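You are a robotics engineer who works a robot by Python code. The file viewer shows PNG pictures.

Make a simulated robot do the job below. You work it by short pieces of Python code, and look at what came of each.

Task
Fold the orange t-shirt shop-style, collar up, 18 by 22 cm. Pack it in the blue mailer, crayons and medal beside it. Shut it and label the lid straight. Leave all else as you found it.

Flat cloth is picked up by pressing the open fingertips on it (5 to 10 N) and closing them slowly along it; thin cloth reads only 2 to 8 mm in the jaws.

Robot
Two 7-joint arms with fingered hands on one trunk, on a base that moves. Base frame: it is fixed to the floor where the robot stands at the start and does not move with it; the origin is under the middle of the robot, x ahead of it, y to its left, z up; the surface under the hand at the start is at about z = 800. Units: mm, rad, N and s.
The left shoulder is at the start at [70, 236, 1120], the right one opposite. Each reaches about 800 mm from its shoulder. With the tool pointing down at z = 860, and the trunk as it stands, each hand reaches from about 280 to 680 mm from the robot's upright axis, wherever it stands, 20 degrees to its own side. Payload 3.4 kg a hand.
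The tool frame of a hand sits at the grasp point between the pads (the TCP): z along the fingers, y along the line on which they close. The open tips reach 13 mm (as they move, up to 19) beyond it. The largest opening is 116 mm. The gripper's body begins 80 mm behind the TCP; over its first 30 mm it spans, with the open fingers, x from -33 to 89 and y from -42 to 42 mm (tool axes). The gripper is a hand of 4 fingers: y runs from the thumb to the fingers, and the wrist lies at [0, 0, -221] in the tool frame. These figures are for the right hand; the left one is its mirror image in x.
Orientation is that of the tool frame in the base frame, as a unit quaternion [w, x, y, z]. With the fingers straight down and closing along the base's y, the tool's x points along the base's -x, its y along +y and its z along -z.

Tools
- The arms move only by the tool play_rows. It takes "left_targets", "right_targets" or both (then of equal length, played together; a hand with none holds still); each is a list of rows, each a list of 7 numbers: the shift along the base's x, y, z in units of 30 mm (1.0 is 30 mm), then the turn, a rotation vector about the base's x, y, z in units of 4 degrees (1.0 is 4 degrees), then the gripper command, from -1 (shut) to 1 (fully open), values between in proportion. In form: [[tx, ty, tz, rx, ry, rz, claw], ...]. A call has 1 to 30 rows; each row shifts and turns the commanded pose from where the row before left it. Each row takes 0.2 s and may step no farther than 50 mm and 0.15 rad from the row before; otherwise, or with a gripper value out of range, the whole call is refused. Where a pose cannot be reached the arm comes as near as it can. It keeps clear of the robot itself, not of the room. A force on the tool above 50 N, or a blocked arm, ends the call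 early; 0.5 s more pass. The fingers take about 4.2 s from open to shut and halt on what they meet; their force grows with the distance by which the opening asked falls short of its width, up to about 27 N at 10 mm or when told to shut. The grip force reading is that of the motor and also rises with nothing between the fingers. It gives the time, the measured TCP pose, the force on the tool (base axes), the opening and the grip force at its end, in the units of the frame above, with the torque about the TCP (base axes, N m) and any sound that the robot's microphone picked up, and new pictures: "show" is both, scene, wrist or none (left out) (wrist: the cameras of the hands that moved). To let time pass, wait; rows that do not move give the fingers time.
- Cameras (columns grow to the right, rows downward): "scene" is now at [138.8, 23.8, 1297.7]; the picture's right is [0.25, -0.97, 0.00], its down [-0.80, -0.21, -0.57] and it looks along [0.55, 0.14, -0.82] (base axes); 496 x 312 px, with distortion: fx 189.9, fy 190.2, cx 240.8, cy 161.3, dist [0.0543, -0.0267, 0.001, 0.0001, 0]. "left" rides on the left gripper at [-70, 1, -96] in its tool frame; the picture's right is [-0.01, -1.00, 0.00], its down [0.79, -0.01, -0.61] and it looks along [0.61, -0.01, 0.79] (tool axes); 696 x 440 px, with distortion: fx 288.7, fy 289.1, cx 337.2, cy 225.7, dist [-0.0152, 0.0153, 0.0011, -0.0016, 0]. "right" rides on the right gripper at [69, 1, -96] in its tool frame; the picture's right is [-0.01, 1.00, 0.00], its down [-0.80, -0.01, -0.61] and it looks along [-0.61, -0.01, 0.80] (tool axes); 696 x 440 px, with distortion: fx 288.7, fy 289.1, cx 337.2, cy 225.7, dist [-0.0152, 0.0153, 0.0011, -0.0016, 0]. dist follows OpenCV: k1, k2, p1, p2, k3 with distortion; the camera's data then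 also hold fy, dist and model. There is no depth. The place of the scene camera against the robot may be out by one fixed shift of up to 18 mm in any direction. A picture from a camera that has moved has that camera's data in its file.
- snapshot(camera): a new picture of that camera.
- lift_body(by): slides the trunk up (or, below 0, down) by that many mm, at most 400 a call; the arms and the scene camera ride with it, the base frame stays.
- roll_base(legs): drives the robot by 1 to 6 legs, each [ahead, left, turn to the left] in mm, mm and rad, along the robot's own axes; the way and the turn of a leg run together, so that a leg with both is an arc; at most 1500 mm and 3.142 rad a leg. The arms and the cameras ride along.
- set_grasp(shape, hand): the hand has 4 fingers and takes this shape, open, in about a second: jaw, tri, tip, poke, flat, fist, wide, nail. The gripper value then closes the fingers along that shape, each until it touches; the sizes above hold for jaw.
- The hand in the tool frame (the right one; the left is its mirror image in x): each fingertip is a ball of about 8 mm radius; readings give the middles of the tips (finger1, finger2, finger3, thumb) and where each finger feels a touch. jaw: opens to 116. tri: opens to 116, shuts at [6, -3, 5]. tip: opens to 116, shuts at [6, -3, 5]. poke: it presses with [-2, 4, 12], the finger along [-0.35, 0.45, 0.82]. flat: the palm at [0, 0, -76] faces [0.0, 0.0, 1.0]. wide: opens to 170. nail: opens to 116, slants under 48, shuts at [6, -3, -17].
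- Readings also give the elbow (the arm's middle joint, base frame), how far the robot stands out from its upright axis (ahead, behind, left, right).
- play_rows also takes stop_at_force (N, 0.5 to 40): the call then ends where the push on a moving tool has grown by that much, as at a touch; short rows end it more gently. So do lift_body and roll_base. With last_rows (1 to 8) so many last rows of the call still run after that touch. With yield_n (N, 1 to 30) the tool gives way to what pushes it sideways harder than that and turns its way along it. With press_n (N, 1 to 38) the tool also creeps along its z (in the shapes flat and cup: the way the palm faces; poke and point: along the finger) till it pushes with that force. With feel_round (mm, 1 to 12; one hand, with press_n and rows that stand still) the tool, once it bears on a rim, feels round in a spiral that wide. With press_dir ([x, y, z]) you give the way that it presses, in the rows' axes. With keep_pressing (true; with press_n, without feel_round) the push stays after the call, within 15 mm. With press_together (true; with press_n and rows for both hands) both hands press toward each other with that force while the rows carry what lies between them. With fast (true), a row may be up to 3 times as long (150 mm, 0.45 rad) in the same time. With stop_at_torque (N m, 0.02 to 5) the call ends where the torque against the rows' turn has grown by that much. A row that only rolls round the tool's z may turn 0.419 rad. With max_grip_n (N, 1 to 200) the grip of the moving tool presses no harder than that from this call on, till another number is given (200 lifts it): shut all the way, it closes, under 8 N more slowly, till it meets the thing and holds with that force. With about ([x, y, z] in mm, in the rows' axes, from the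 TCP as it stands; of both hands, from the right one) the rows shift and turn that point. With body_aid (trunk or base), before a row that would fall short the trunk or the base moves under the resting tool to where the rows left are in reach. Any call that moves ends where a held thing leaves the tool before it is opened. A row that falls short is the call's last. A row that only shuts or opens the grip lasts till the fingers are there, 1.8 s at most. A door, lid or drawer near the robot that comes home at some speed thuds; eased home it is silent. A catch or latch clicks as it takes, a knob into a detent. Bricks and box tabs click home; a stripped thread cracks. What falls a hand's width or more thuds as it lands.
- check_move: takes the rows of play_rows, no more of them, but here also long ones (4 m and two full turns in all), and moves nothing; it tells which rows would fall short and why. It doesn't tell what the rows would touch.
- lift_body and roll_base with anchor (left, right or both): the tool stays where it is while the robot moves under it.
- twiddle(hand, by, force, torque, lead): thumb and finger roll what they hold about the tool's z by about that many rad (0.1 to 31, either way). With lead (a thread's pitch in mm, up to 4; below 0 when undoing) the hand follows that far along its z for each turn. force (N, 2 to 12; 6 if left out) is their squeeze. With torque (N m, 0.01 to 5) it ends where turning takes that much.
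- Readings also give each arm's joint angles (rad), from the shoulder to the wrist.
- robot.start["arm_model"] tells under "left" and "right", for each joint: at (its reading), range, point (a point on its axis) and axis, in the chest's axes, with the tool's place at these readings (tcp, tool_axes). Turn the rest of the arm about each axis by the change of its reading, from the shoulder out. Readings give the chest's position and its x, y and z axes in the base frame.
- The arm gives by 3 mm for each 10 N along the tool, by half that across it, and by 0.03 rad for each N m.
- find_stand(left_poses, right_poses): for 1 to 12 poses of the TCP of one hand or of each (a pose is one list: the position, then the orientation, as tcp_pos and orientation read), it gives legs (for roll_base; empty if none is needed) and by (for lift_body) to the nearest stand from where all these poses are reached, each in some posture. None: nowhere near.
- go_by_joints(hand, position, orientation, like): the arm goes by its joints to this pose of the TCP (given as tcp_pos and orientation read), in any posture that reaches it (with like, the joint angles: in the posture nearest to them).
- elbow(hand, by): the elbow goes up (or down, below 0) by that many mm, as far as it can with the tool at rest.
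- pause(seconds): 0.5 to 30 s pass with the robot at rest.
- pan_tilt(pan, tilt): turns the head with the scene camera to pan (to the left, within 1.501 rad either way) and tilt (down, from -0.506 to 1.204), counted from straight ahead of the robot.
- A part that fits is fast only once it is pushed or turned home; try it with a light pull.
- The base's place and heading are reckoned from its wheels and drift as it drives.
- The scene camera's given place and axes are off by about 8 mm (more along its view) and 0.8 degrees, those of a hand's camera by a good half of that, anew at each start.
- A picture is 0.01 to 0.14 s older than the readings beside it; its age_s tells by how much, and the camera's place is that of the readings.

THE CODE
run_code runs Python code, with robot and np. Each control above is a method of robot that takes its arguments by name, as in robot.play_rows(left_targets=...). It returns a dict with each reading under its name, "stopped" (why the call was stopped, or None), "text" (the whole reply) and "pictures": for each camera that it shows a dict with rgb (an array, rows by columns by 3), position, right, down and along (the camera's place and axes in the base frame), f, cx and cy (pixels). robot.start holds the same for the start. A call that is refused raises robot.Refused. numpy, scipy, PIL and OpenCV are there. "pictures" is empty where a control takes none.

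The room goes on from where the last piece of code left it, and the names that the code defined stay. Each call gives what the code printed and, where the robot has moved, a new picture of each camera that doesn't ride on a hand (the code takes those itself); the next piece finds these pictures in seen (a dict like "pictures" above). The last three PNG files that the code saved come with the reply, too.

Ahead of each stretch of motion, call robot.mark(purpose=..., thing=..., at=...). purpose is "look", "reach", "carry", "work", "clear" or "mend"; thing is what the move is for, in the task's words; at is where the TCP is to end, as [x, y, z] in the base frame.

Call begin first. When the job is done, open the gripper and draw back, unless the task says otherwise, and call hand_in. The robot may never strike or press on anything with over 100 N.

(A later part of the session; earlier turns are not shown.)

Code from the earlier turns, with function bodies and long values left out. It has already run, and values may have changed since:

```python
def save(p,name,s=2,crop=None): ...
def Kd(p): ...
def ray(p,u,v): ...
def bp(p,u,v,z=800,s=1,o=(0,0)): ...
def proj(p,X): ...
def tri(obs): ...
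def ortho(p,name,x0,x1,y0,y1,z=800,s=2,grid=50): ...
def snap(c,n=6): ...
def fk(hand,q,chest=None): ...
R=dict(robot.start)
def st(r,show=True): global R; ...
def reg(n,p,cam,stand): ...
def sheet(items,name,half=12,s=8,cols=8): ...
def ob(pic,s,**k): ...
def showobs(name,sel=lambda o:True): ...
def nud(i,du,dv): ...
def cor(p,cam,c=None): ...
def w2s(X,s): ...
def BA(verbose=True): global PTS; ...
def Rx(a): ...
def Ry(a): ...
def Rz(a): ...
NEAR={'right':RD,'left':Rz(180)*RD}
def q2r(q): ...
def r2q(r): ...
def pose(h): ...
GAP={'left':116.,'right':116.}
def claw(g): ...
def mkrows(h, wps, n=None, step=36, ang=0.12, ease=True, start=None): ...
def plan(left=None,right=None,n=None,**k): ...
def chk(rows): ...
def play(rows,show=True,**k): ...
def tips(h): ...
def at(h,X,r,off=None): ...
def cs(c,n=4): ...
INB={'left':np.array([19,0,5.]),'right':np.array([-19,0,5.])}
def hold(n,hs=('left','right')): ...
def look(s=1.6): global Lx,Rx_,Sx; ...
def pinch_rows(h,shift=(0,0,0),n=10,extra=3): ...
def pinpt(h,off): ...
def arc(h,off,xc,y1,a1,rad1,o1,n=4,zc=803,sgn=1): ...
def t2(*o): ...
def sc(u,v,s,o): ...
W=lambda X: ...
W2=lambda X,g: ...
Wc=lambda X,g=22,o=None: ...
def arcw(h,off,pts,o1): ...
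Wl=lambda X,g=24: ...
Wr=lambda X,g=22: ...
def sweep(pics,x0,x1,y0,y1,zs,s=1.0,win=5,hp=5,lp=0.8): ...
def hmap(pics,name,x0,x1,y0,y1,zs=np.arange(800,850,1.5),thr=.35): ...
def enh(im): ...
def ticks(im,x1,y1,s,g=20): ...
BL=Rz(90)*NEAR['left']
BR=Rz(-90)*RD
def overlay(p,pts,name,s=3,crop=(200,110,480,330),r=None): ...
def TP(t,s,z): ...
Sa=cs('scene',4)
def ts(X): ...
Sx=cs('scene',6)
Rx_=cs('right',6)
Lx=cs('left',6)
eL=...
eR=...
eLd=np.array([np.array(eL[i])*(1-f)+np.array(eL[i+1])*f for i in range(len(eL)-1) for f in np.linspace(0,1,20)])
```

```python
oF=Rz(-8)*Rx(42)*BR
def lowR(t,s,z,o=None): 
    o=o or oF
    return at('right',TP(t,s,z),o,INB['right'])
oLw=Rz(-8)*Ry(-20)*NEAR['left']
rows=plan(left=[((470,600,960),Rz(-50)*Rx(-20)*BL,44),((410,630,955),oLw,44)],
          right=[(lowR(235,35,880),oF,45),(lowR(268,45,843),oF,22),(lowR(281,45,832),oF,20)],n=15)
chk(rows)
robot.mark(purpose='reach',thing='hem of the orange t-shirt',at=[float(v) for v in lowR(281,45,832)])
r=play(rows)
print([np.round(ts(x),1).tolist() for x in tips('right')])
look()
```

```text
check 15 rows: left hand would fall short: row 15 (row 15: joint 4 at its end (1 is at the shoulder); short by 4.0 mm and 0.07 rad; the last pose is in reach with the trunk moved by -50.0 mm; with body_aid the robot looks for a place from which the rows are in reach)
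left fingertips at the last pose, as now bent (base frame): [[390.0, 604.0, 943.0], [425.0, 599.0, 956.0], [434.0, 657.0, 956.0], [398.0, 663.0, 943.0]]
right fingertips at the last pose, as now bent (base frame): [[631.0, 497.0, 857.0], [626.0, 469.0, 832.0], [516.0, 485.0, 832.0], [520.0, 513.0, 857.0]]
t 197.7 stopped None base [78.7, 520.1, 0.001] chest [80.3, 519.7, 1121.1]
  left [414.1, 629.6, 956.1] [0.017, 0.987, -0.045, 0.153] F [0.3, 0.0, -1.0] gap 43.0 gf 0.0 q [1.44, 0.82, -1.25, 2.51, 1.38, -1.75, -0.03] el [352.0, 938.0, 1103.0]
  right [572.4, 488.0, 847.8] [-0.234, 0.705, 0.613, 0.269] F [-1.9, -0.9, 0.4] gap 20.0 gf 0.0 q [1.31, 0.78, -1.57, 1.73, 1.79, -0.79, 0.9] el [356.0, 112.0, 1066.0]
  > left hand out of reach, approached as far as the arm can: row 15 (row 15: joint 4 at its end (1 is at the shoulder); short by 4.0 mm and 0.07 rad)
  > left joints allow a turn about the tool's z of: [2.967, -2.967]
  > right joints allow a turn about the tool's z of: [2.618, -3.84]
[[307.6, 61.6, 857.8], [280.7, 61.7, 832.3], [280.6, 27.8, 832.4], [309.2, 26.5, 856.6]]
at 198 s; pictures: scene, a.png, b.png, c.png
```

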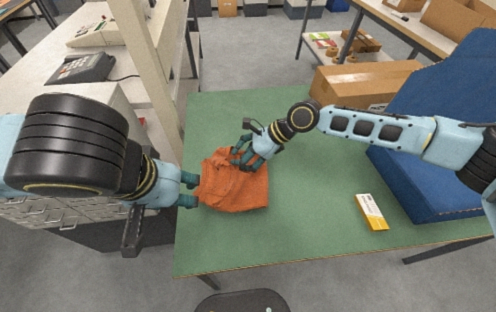

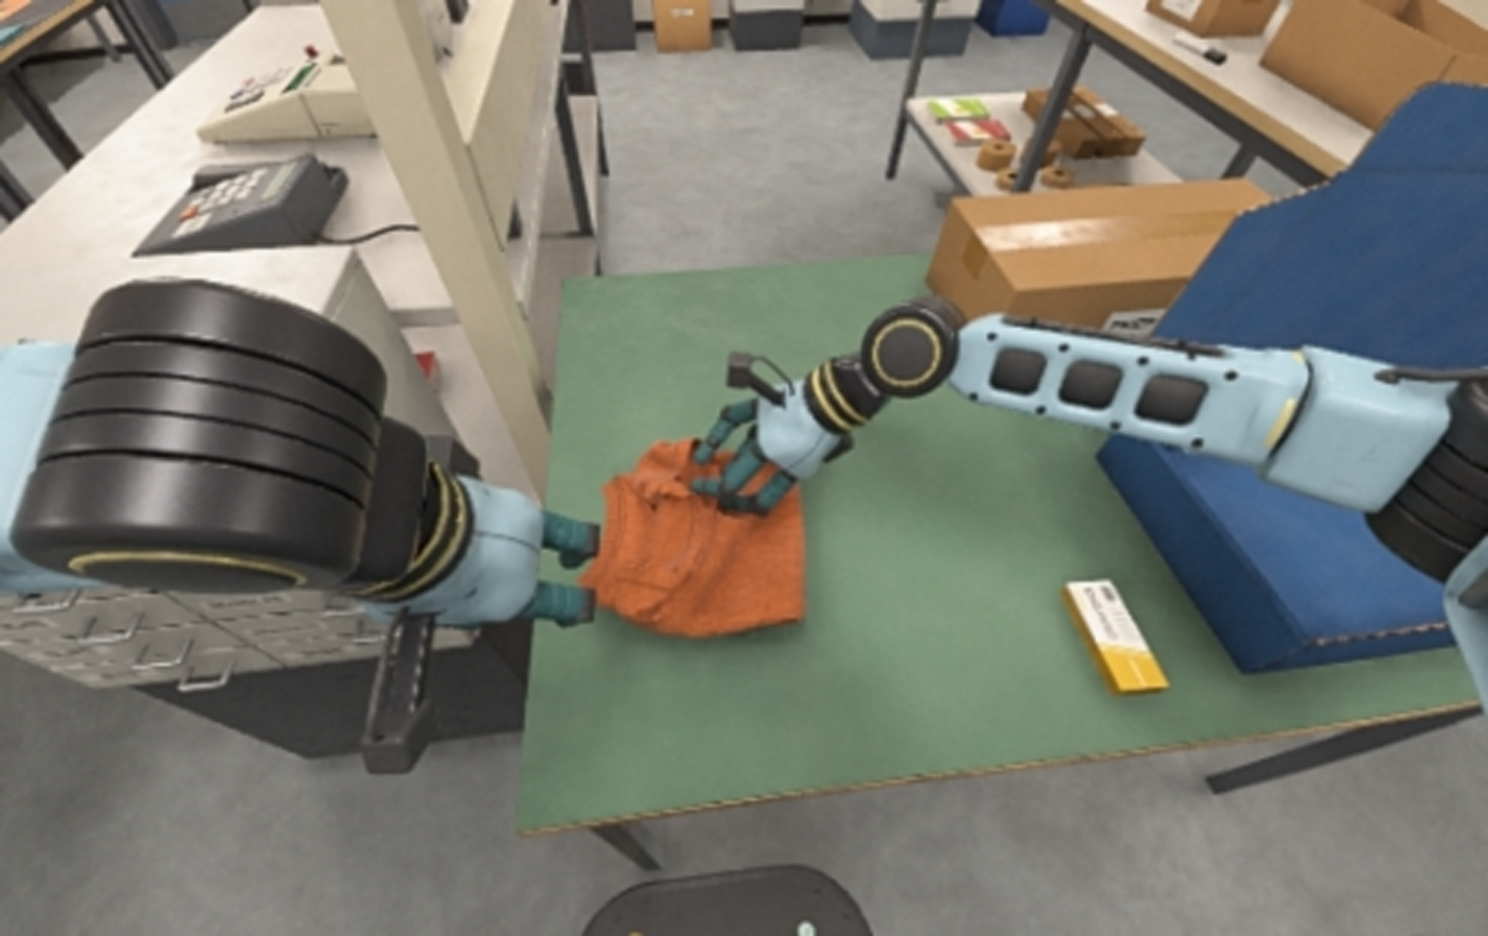

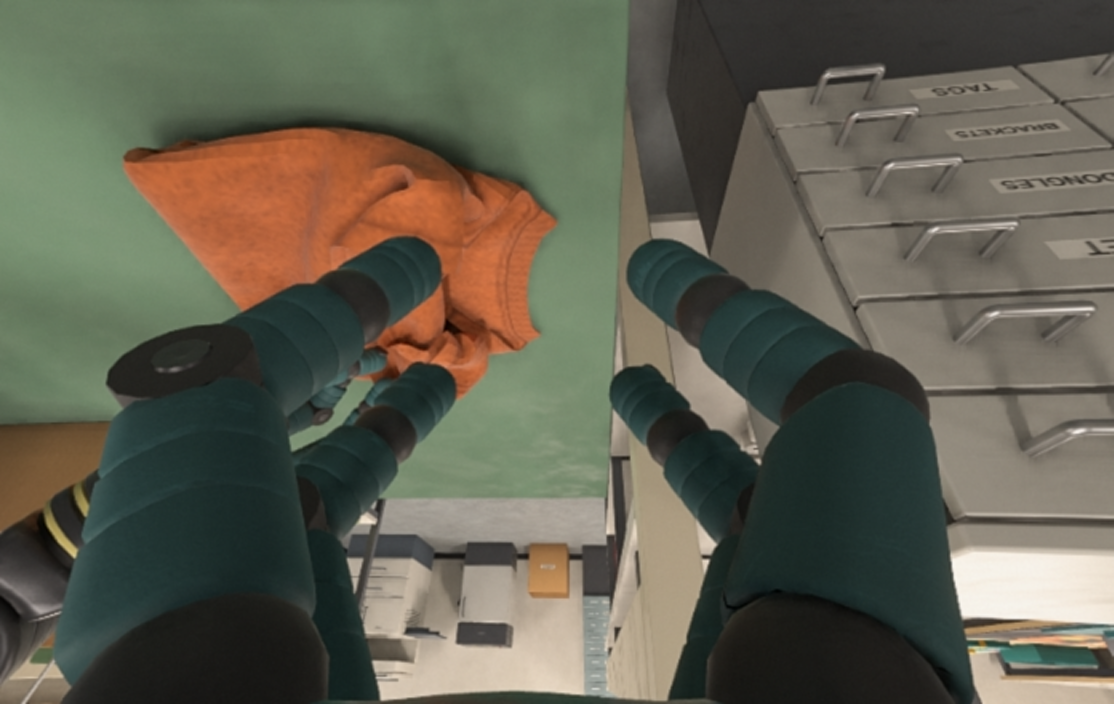

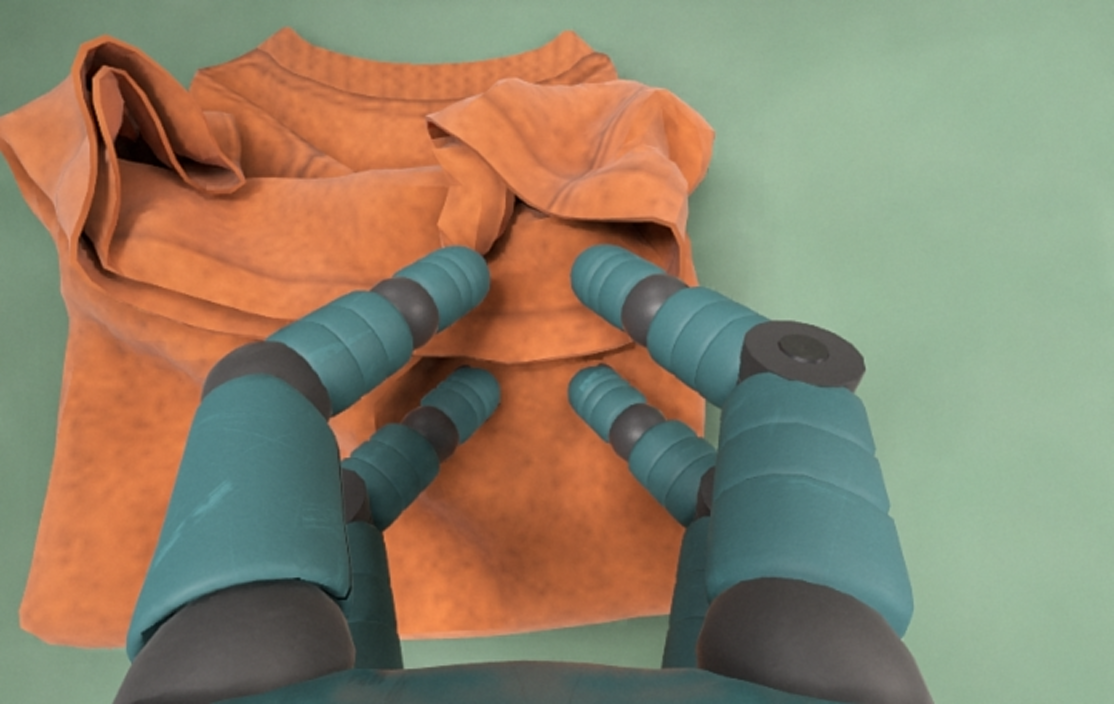

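```python
robot.mark(purpose='work',thing='hem of the orange t-shirt',at=[float(v) for v in lowR(390,5,842)])
rows=plan(right=[(lowR(298,43,831),oF,20),(lowR(313,40,833),oF,26),(lowR(318,22,846),oF,56),(lowR(327,6,859),oF,78)],n=14,ease=False)
r=play(rows)
print([np.round(ts(x),1).tolist() for x in tips('right')])
look()
```

```text
t 201.2 stopped None base [78.7, 520.1, 0.001] chest [80.2, 520.0, 1121.0]
  left [414.1, 629.8, 956.1] [0.017, 0.987, -0.045, 0.152] F [0.4, -0.1, -0.8] gap 43.0 gf 0.0 q [1.44, 0.82, -1.25, 2.51, 1.38, -1.75, -0.03] el [352.0, 938.0, 1103.0]
  right [541.4, 539.2, 875.8] [-0.238, 0.704, 0.611, 0.272] F [-2.5, -0.9, 1.3] gap 77.5 gf 0.0 q [1.4, 0.71, -1.62, 1.85, 1.67, -0.75, 1.16] el [371.0, 128.0, 1081.0]
  > right joints allow a turn about the tool's z of: [2.443, -4.014]
[[356.1, 53.6, 884.8], [328.1, 53.0, 859.4], [327.1, -40.3, 859.0], [355.8, -41.0, 885.3]]
at 201 s; pictures: scene, a.png, b.png, c.png
```

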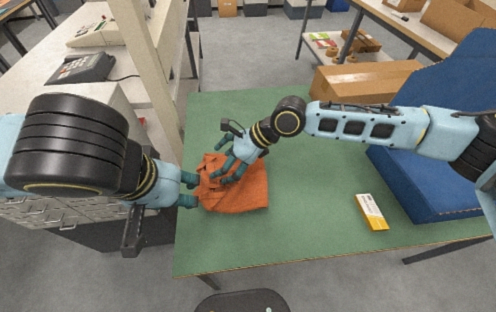

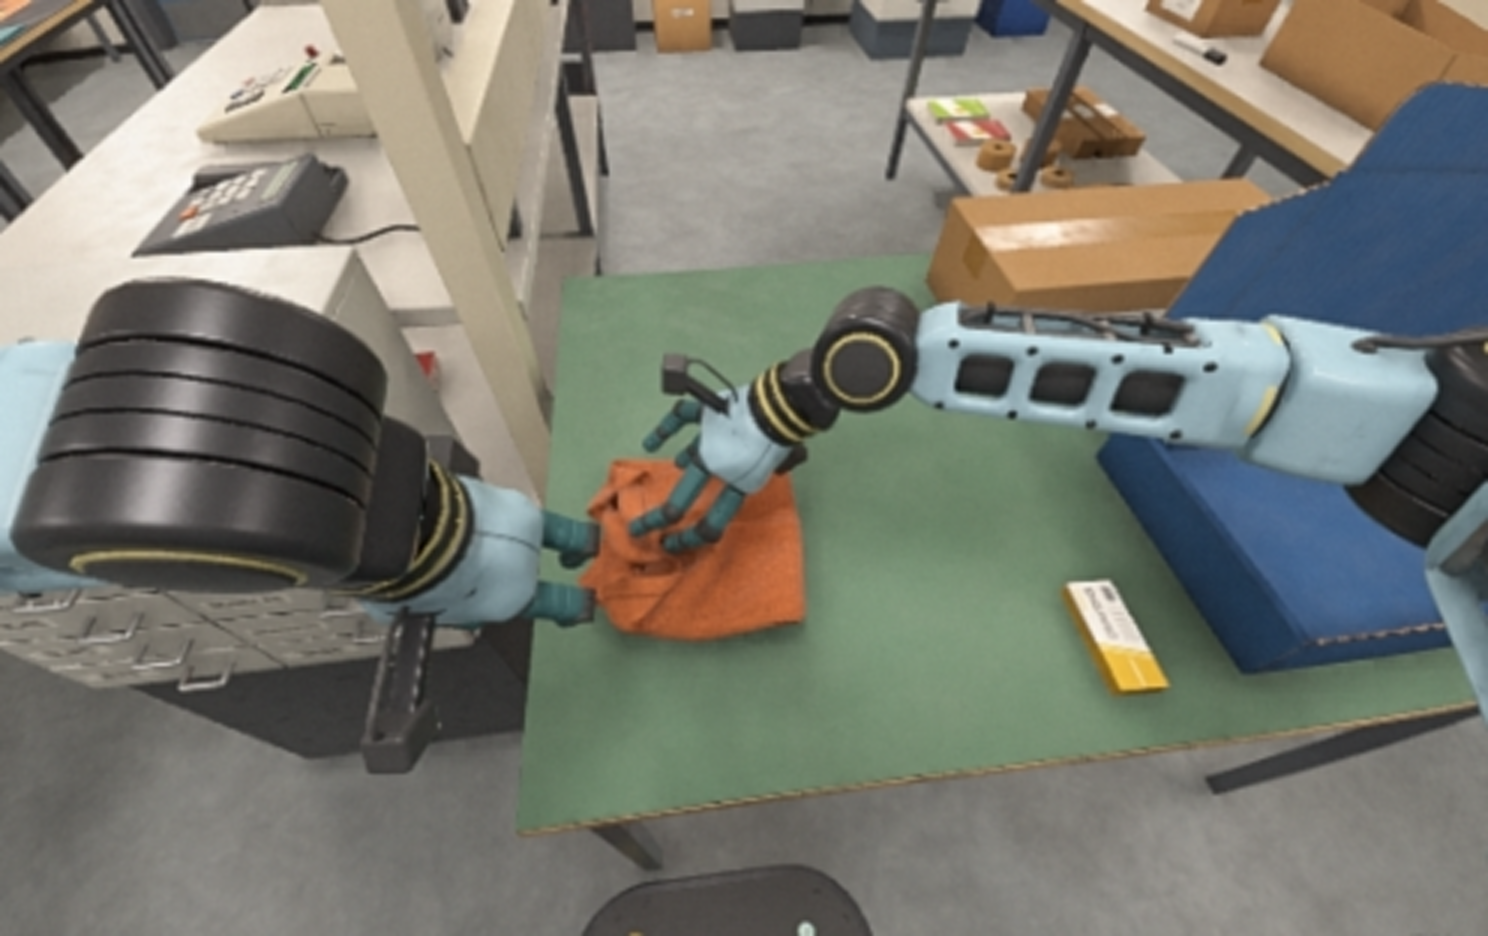

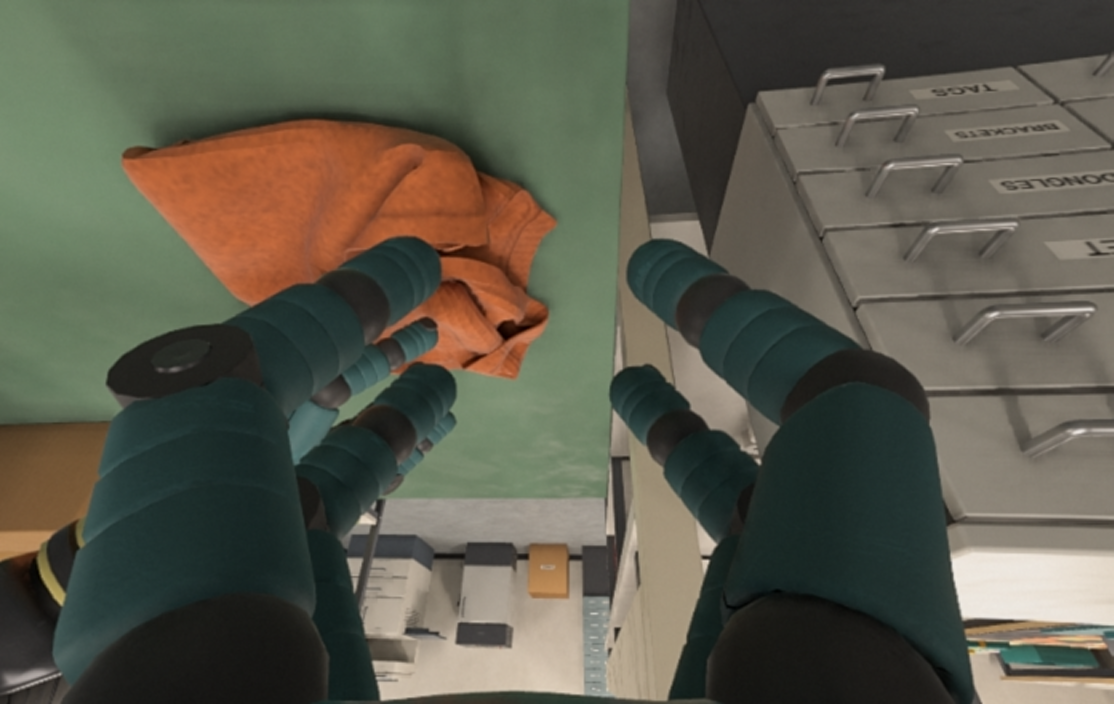

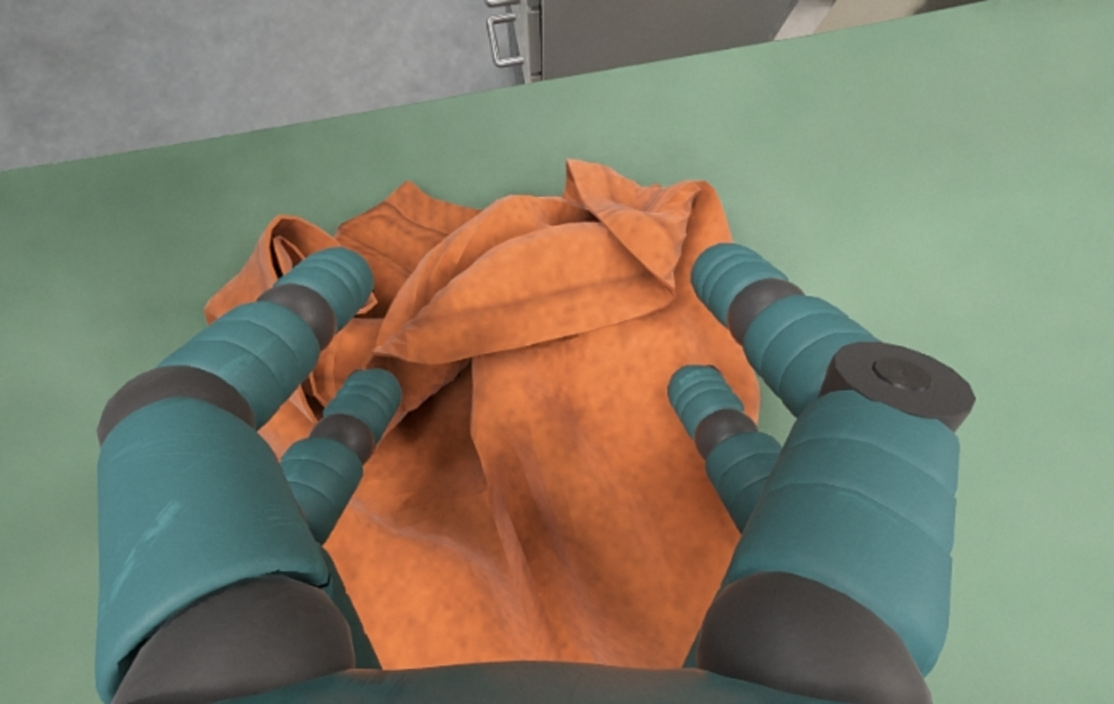

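```python
print(R['clock'],pose('right')[0],pose('left')[0],GAP)
Sx=cs('scene',8);Lx=cs('left',6);Rx_=cs('right',6)
H,Q=hmap([Rx_,Sx,Lx],'a.png',400,660,390,660,zs=np.arange(800,875,1.5))
save(Rx_,'b.png',3.4,crop=(110,80,500,420))
save(Lx,'c.png',4.5,crop=(60,60,370,260))
```

```text
201.2 [541.4 539.2 875.8] [414.1 629.8 956.1] {'left': 44.0, 'right': 78.0}
at 202 s; pictures: a.png, b.png, c.png
```

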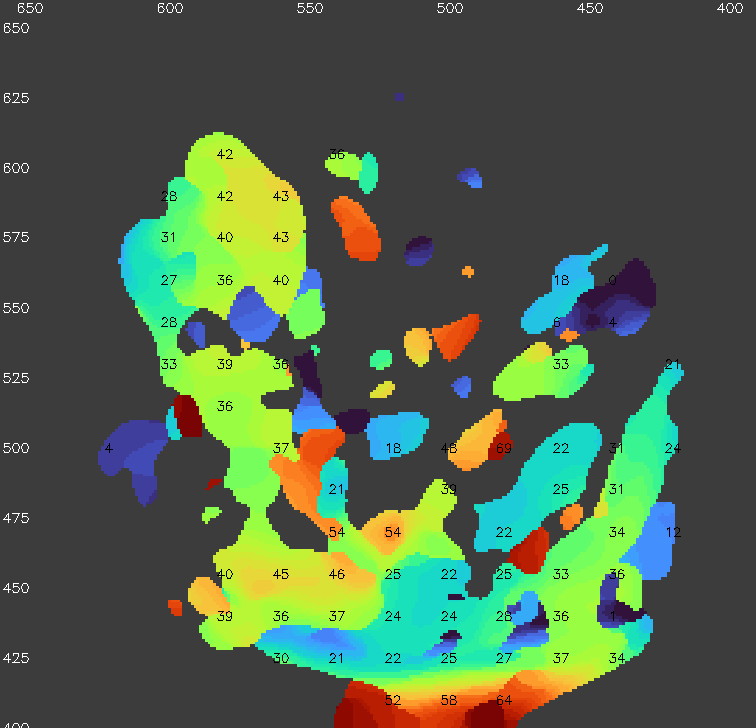

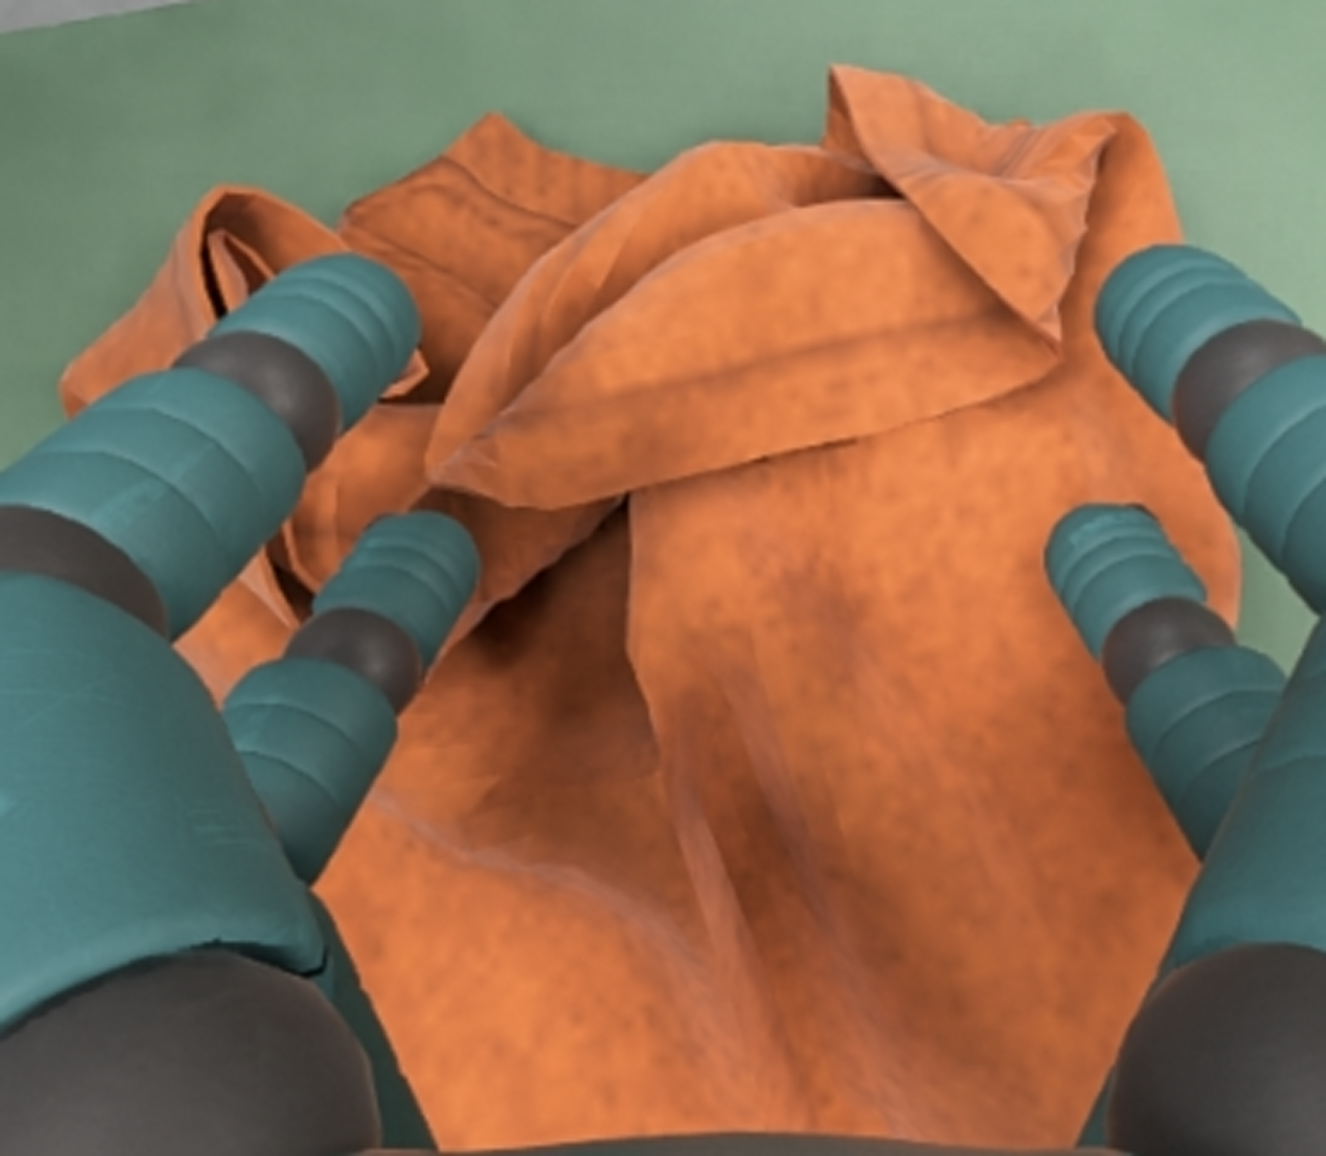

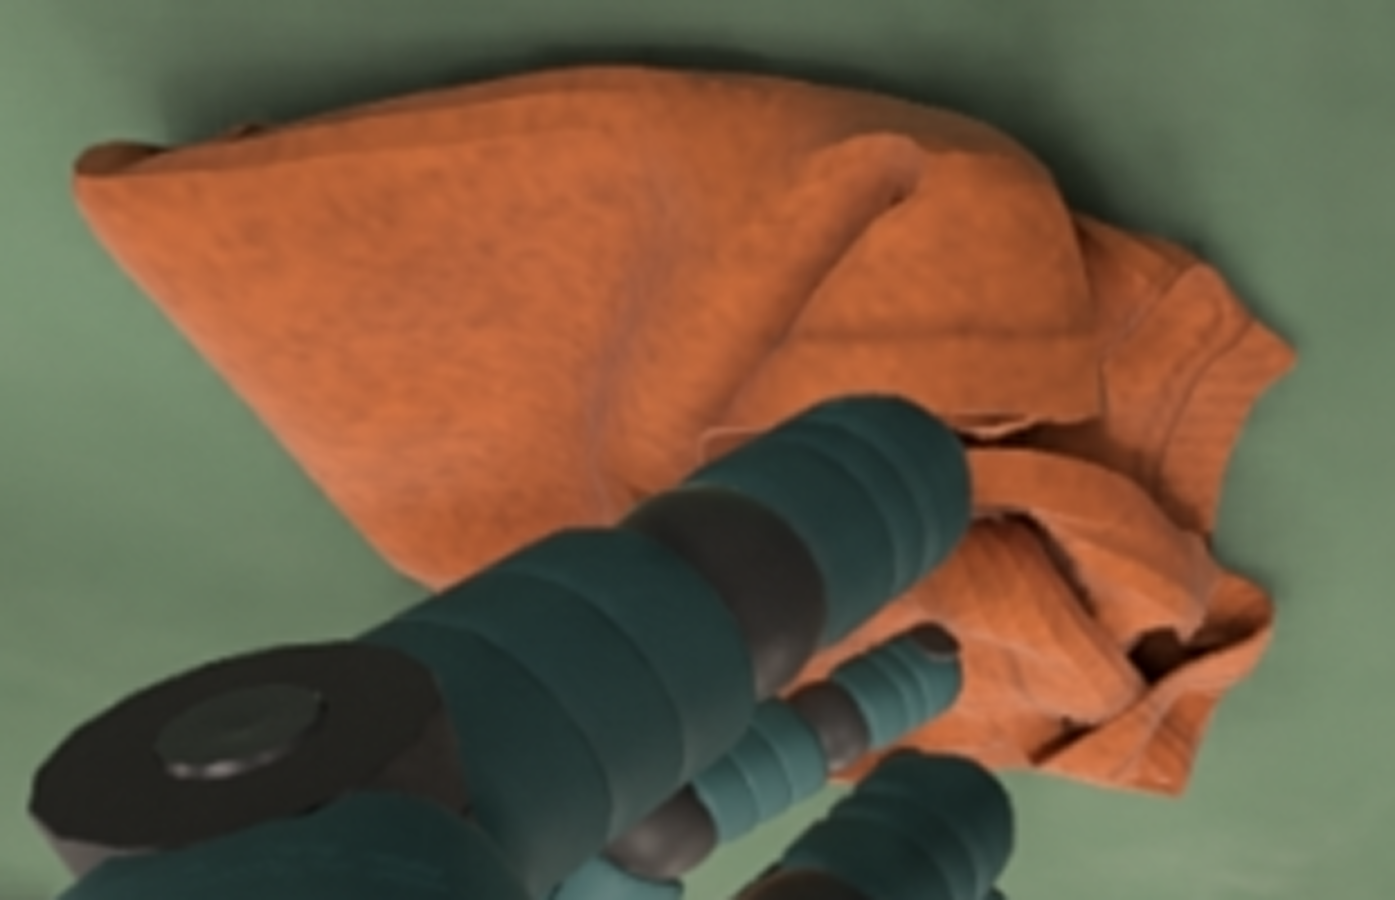

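```python
Rc=lambda u,v:(Rx_,*sc(u,v,3.4,(110,80)))
Lc=lambda u,v:(Lx,*sc(u,v,4.5,(60,60)))
for nm,o in dict(P1=[Rc(1058,350),Lc(1030,762)],P3=[Rc(830,65),Lc(1272,605)],P4=[Rc(1115,115),Lc(1182,795)],P2=[Rc(430,470),Lc(975,450)],neck=[Rc(495,113),Lc(1295,355)],loop=[Rc(222,188),Lc(1095,385)],loop2=[Rc(62,385),Lc(890,135)],nf=[Rc(720,143),Lc(1200,550)]).items():
    X,e=tri(o);print(nm,X,e,np.round(ts(X),1))
for z in (830,840,850):
    print(z,[np.round(ts(bp(Rx_,*sc(u,v,3.4,(110,80)),z=z))[:2]).tolist() for u,v in [(1058,355),(860,440),(760,460),(630,495),(540,510),(480,620),(425,685)]])
save(Sx,'a.png',11,crop=(185,135,280,220))
```

```text
P1 [591.9 556.5 839. ] [0.4, 0.4] [362.4  54.  839. ]
P3 [565.7 622.1 813. ] [1.7, 1.7] [423.7  18.9 813. ]
P4 [608.6 594.  839.3] [0.4, 0.4] [401.9  65.3 839.3]
P2 [489.2 560.7 832.7] [7.3, 7.3] [352.3 -48.3 832.7]
neck [498.1 630.5 801.6] [0.4, 0.4] [422.6 -49.1 801.6]
loop [465.1 598.9 849.3] [1.1, 1.1] [386.8 -77.4 849.3]
loop2 [426.9 574.6 836. ] [3.2, 3.2] [ 357.4 -111.9  836. ]
nf [541.9 607.6 816.7] [2.4, 2.4] [406.1  -2.6 816.7]
830 [[363.0, 56.0], [349.0, 22.0], [346.0, 5.0], [341.0, -17.0], [338.0, -32.0], [320.0, -42.0], [310.0, -52.0]]
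840 [[361.0, 54.0], [348.0, 21.0], [345.0, 5.0], [340.0, -16.0], [338.0, -30.0], [320.0, -39.0], [310.0, -48.0]]
850 [[359.0, 51.0], [346.0, 20.0], [344.0, 5.0], [339.0, -14.0], [337.0, -27.0], [321.0, -36.0], [312.0, -44.0]]
at 202 s; pictures: a.png
```

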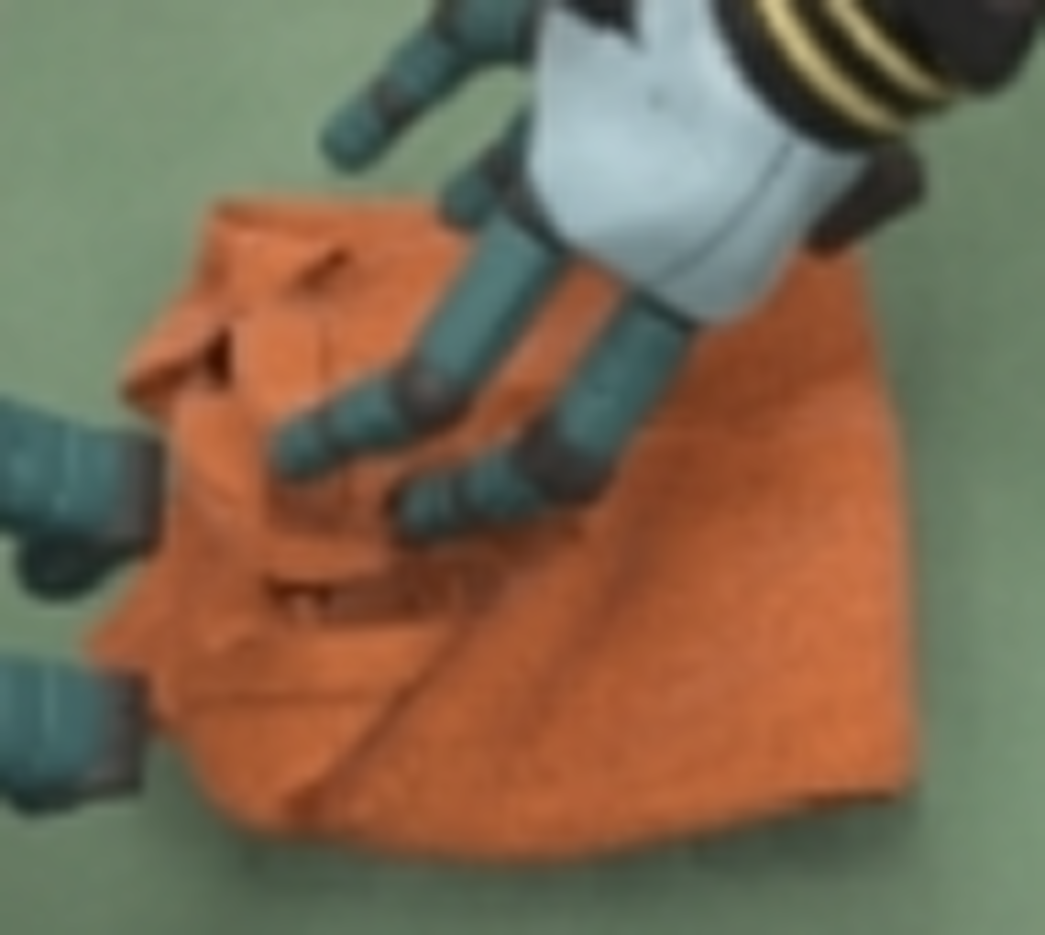

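```python
robot.mark(purpose='work',thing='hem of the orange t-shirt',at=[float(v) for v in lowR(440,4,822)])
rows=plan(right=[(lowR(305,-4,858),oF,78),(lowR(293,-11,846),oF,78),(lowR(303,-11,838),oF,78),(lowR(345,-5,838),oF,78),(lowR(385,0,834),oF,78)],n=14,ease=False)
r=play(rows)
print([np.round(ts(x),1).tolist() for x in tips('right')])
look()
save(Sx,'a.png',11,crop=(180,135,280,220))
```

```text
t 205.9 stopped None base [78.7, 520.1, 0.001] chest [80.4, 520.2, 1120.9]
  left [414.1, 630.0, 956.0] [0.017, 0.987, -0.044, 0.152] F [0.7, -0.2, -0.8] gap 43.0 gf 0.1 q [1.44, 0.82, -1.25, 2.51, 1.38, -1.75, -0.03] el [352.0, 938.0, 1103.0]
  right [542.9, 596.5, 850.3] [-0.235, 0.706, 0.612, 0.269] F [-2.3, -1.3, 2.0] gap 77.7 gf 0.1 q [1.36, 0.51, -1.65, 1.72, 1.56, -0.71, 1.27] el [396.0, 176.0, 1067.0]
  > right joints allow a turn about the tool's z of: [1.745, -4.189]
[[413.1, 47.1, 859.2], [384.8, 46.4, 834.0], [383.9, -46.7, 833.6], [412.9, -47.4, 859.6]]
at 206 s; pictures: scene, b.png, c.png, a.png
```

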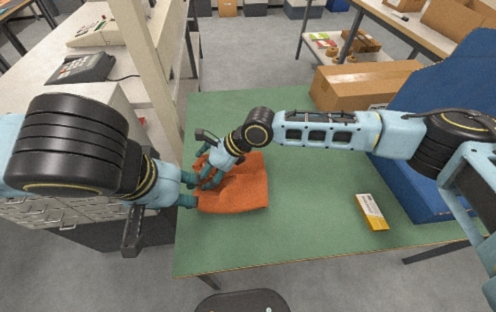

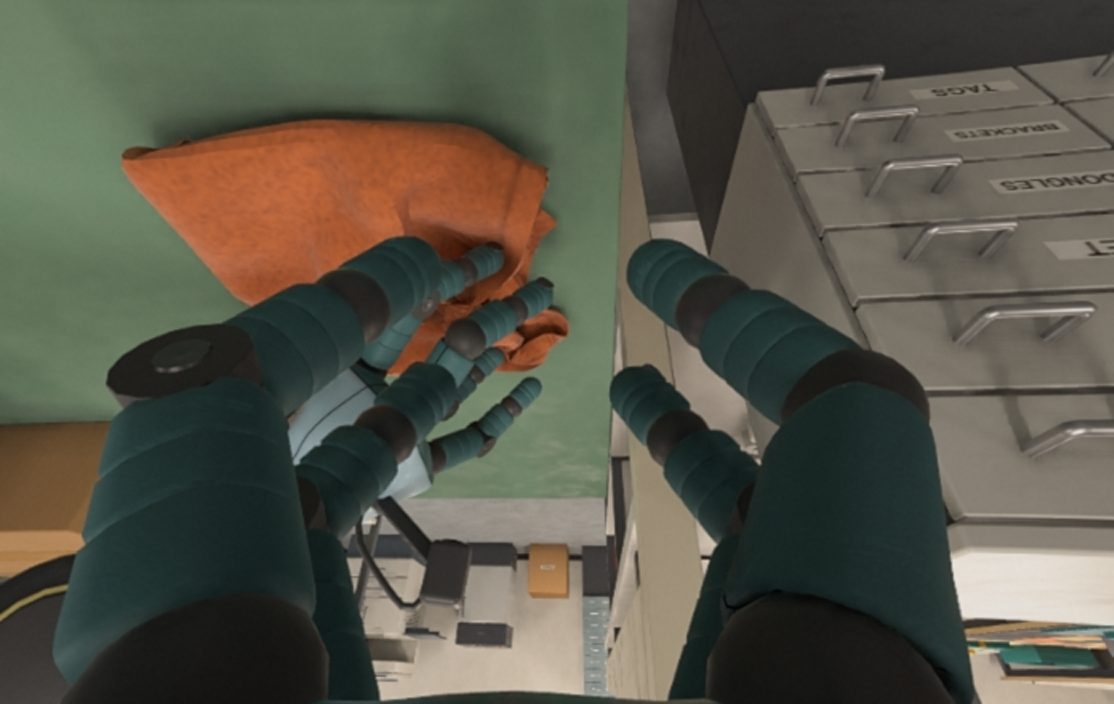

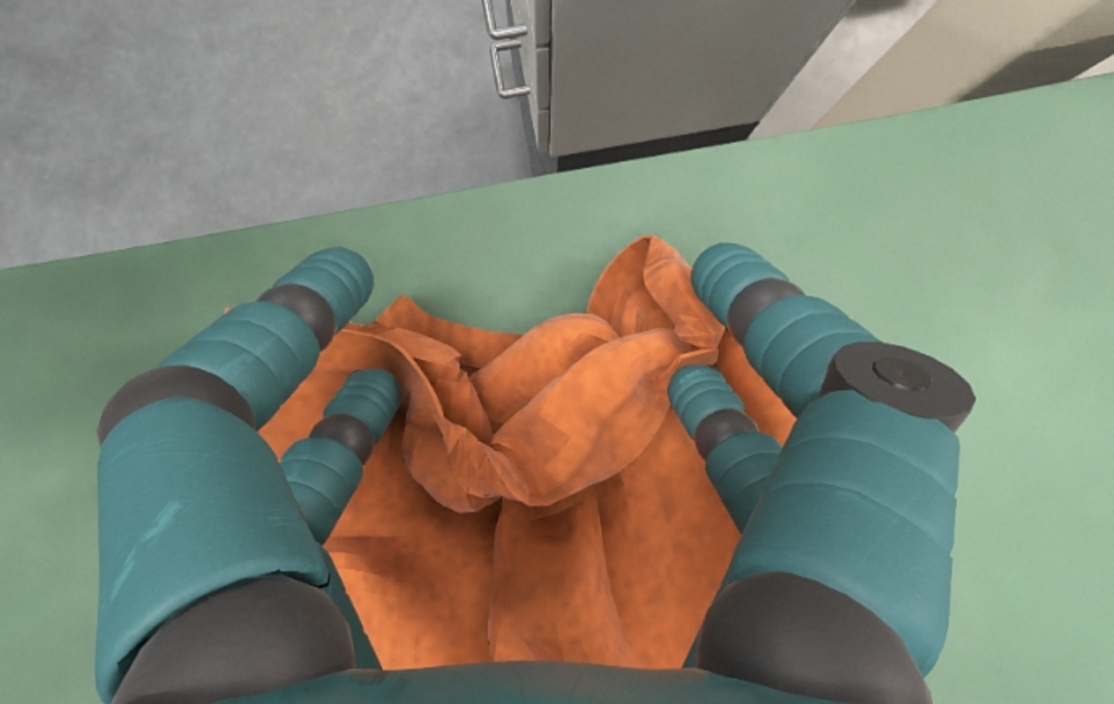

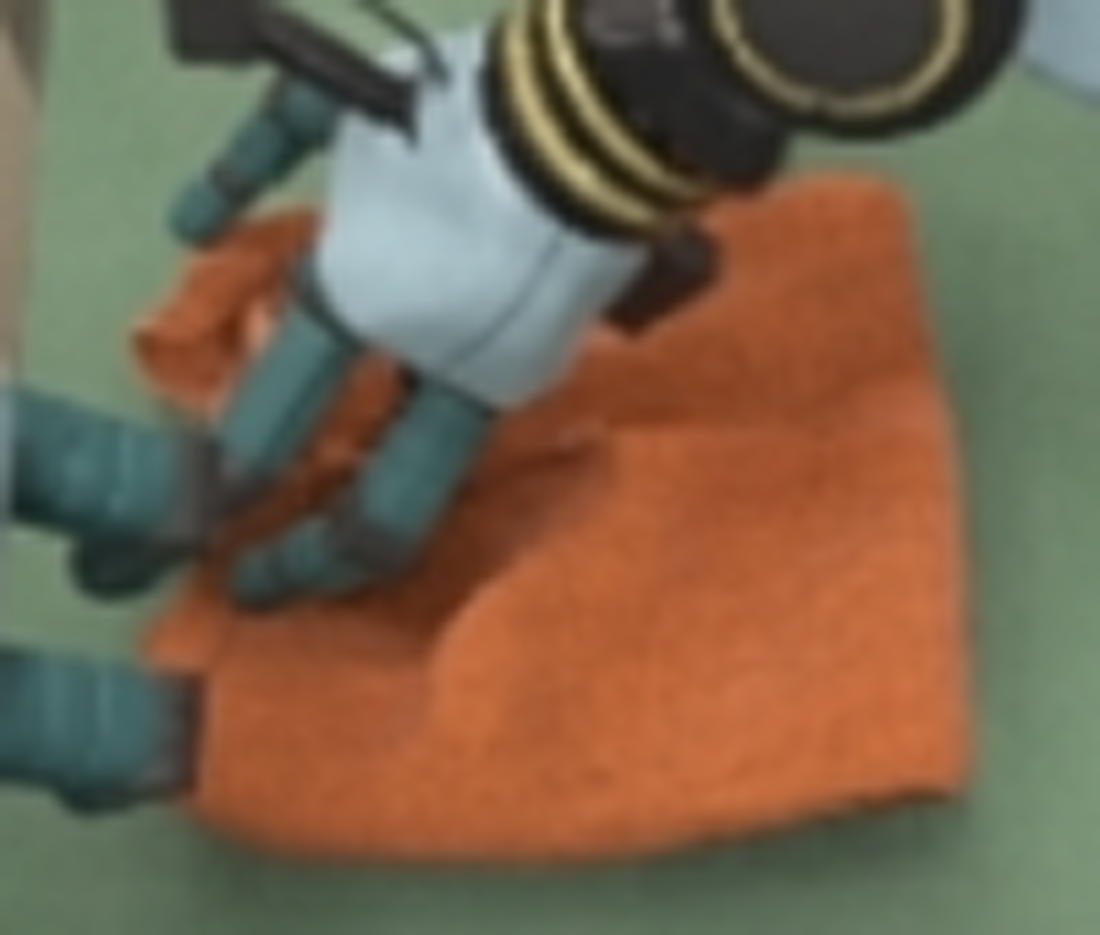

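```python
rows=plan(right=[(lowR(405,8,829),oF,80),(lowR(428,18,823),oF,84)],n=6,ease=False)
r=play(rows,False)
Ra=cs('right',3);save(Ra,'a.png',1.6)
robot.mark(purpose='work',thing='hem of the orange t-shirt',at=[float(v) for v in lowR(325,0,850)])
rows=plan(right=[(lowR(425,16,850),oF,80),(lowR(385,8,878),oF,58),(lowR(335,2,872),oF,36),(lowR(318,0,852),oF,26)],n=12)
r=play(rows)
Sx=cs('scene',6);Lx=cs('left',4);Rx_=cs('right',4)
save(Rx_,'b.png',1.8);save(Lx,'c.png',4.5,crop=(60,60,370,260))
```

```text
t 210.5 stopped None base [78.7, 520.1, 0.001] chest [80.2, 519.9, 1119.9]
  left [414.1, 629.7, 956.1] [0.017, 0.987, -0.045, 0.152] F [0.6, -0.1, -0.4] gap 43.0 gf 0.1 q [1.44, 0.82, -1.25, 2.51, 1.39, -1.75, -0.03] el [352.0, 938.0, 1103.0]
  right [533.8, 529.7, 869.2] [-0.237, 0.704, 0.613, 0.27] F [-1.4, -0.3, 0.5] gap 26.2 gf 0.1 q [1.38, 0.75, -1.62, 1.89, 1.65, -0.75, 1.16] el [364.0, 119.0, 1077.0]
  > right joints allow a turn about the tool's z of: [2.618, -4.014]
at 211 s; pictures: scene, a.png, b.png, c.png
```

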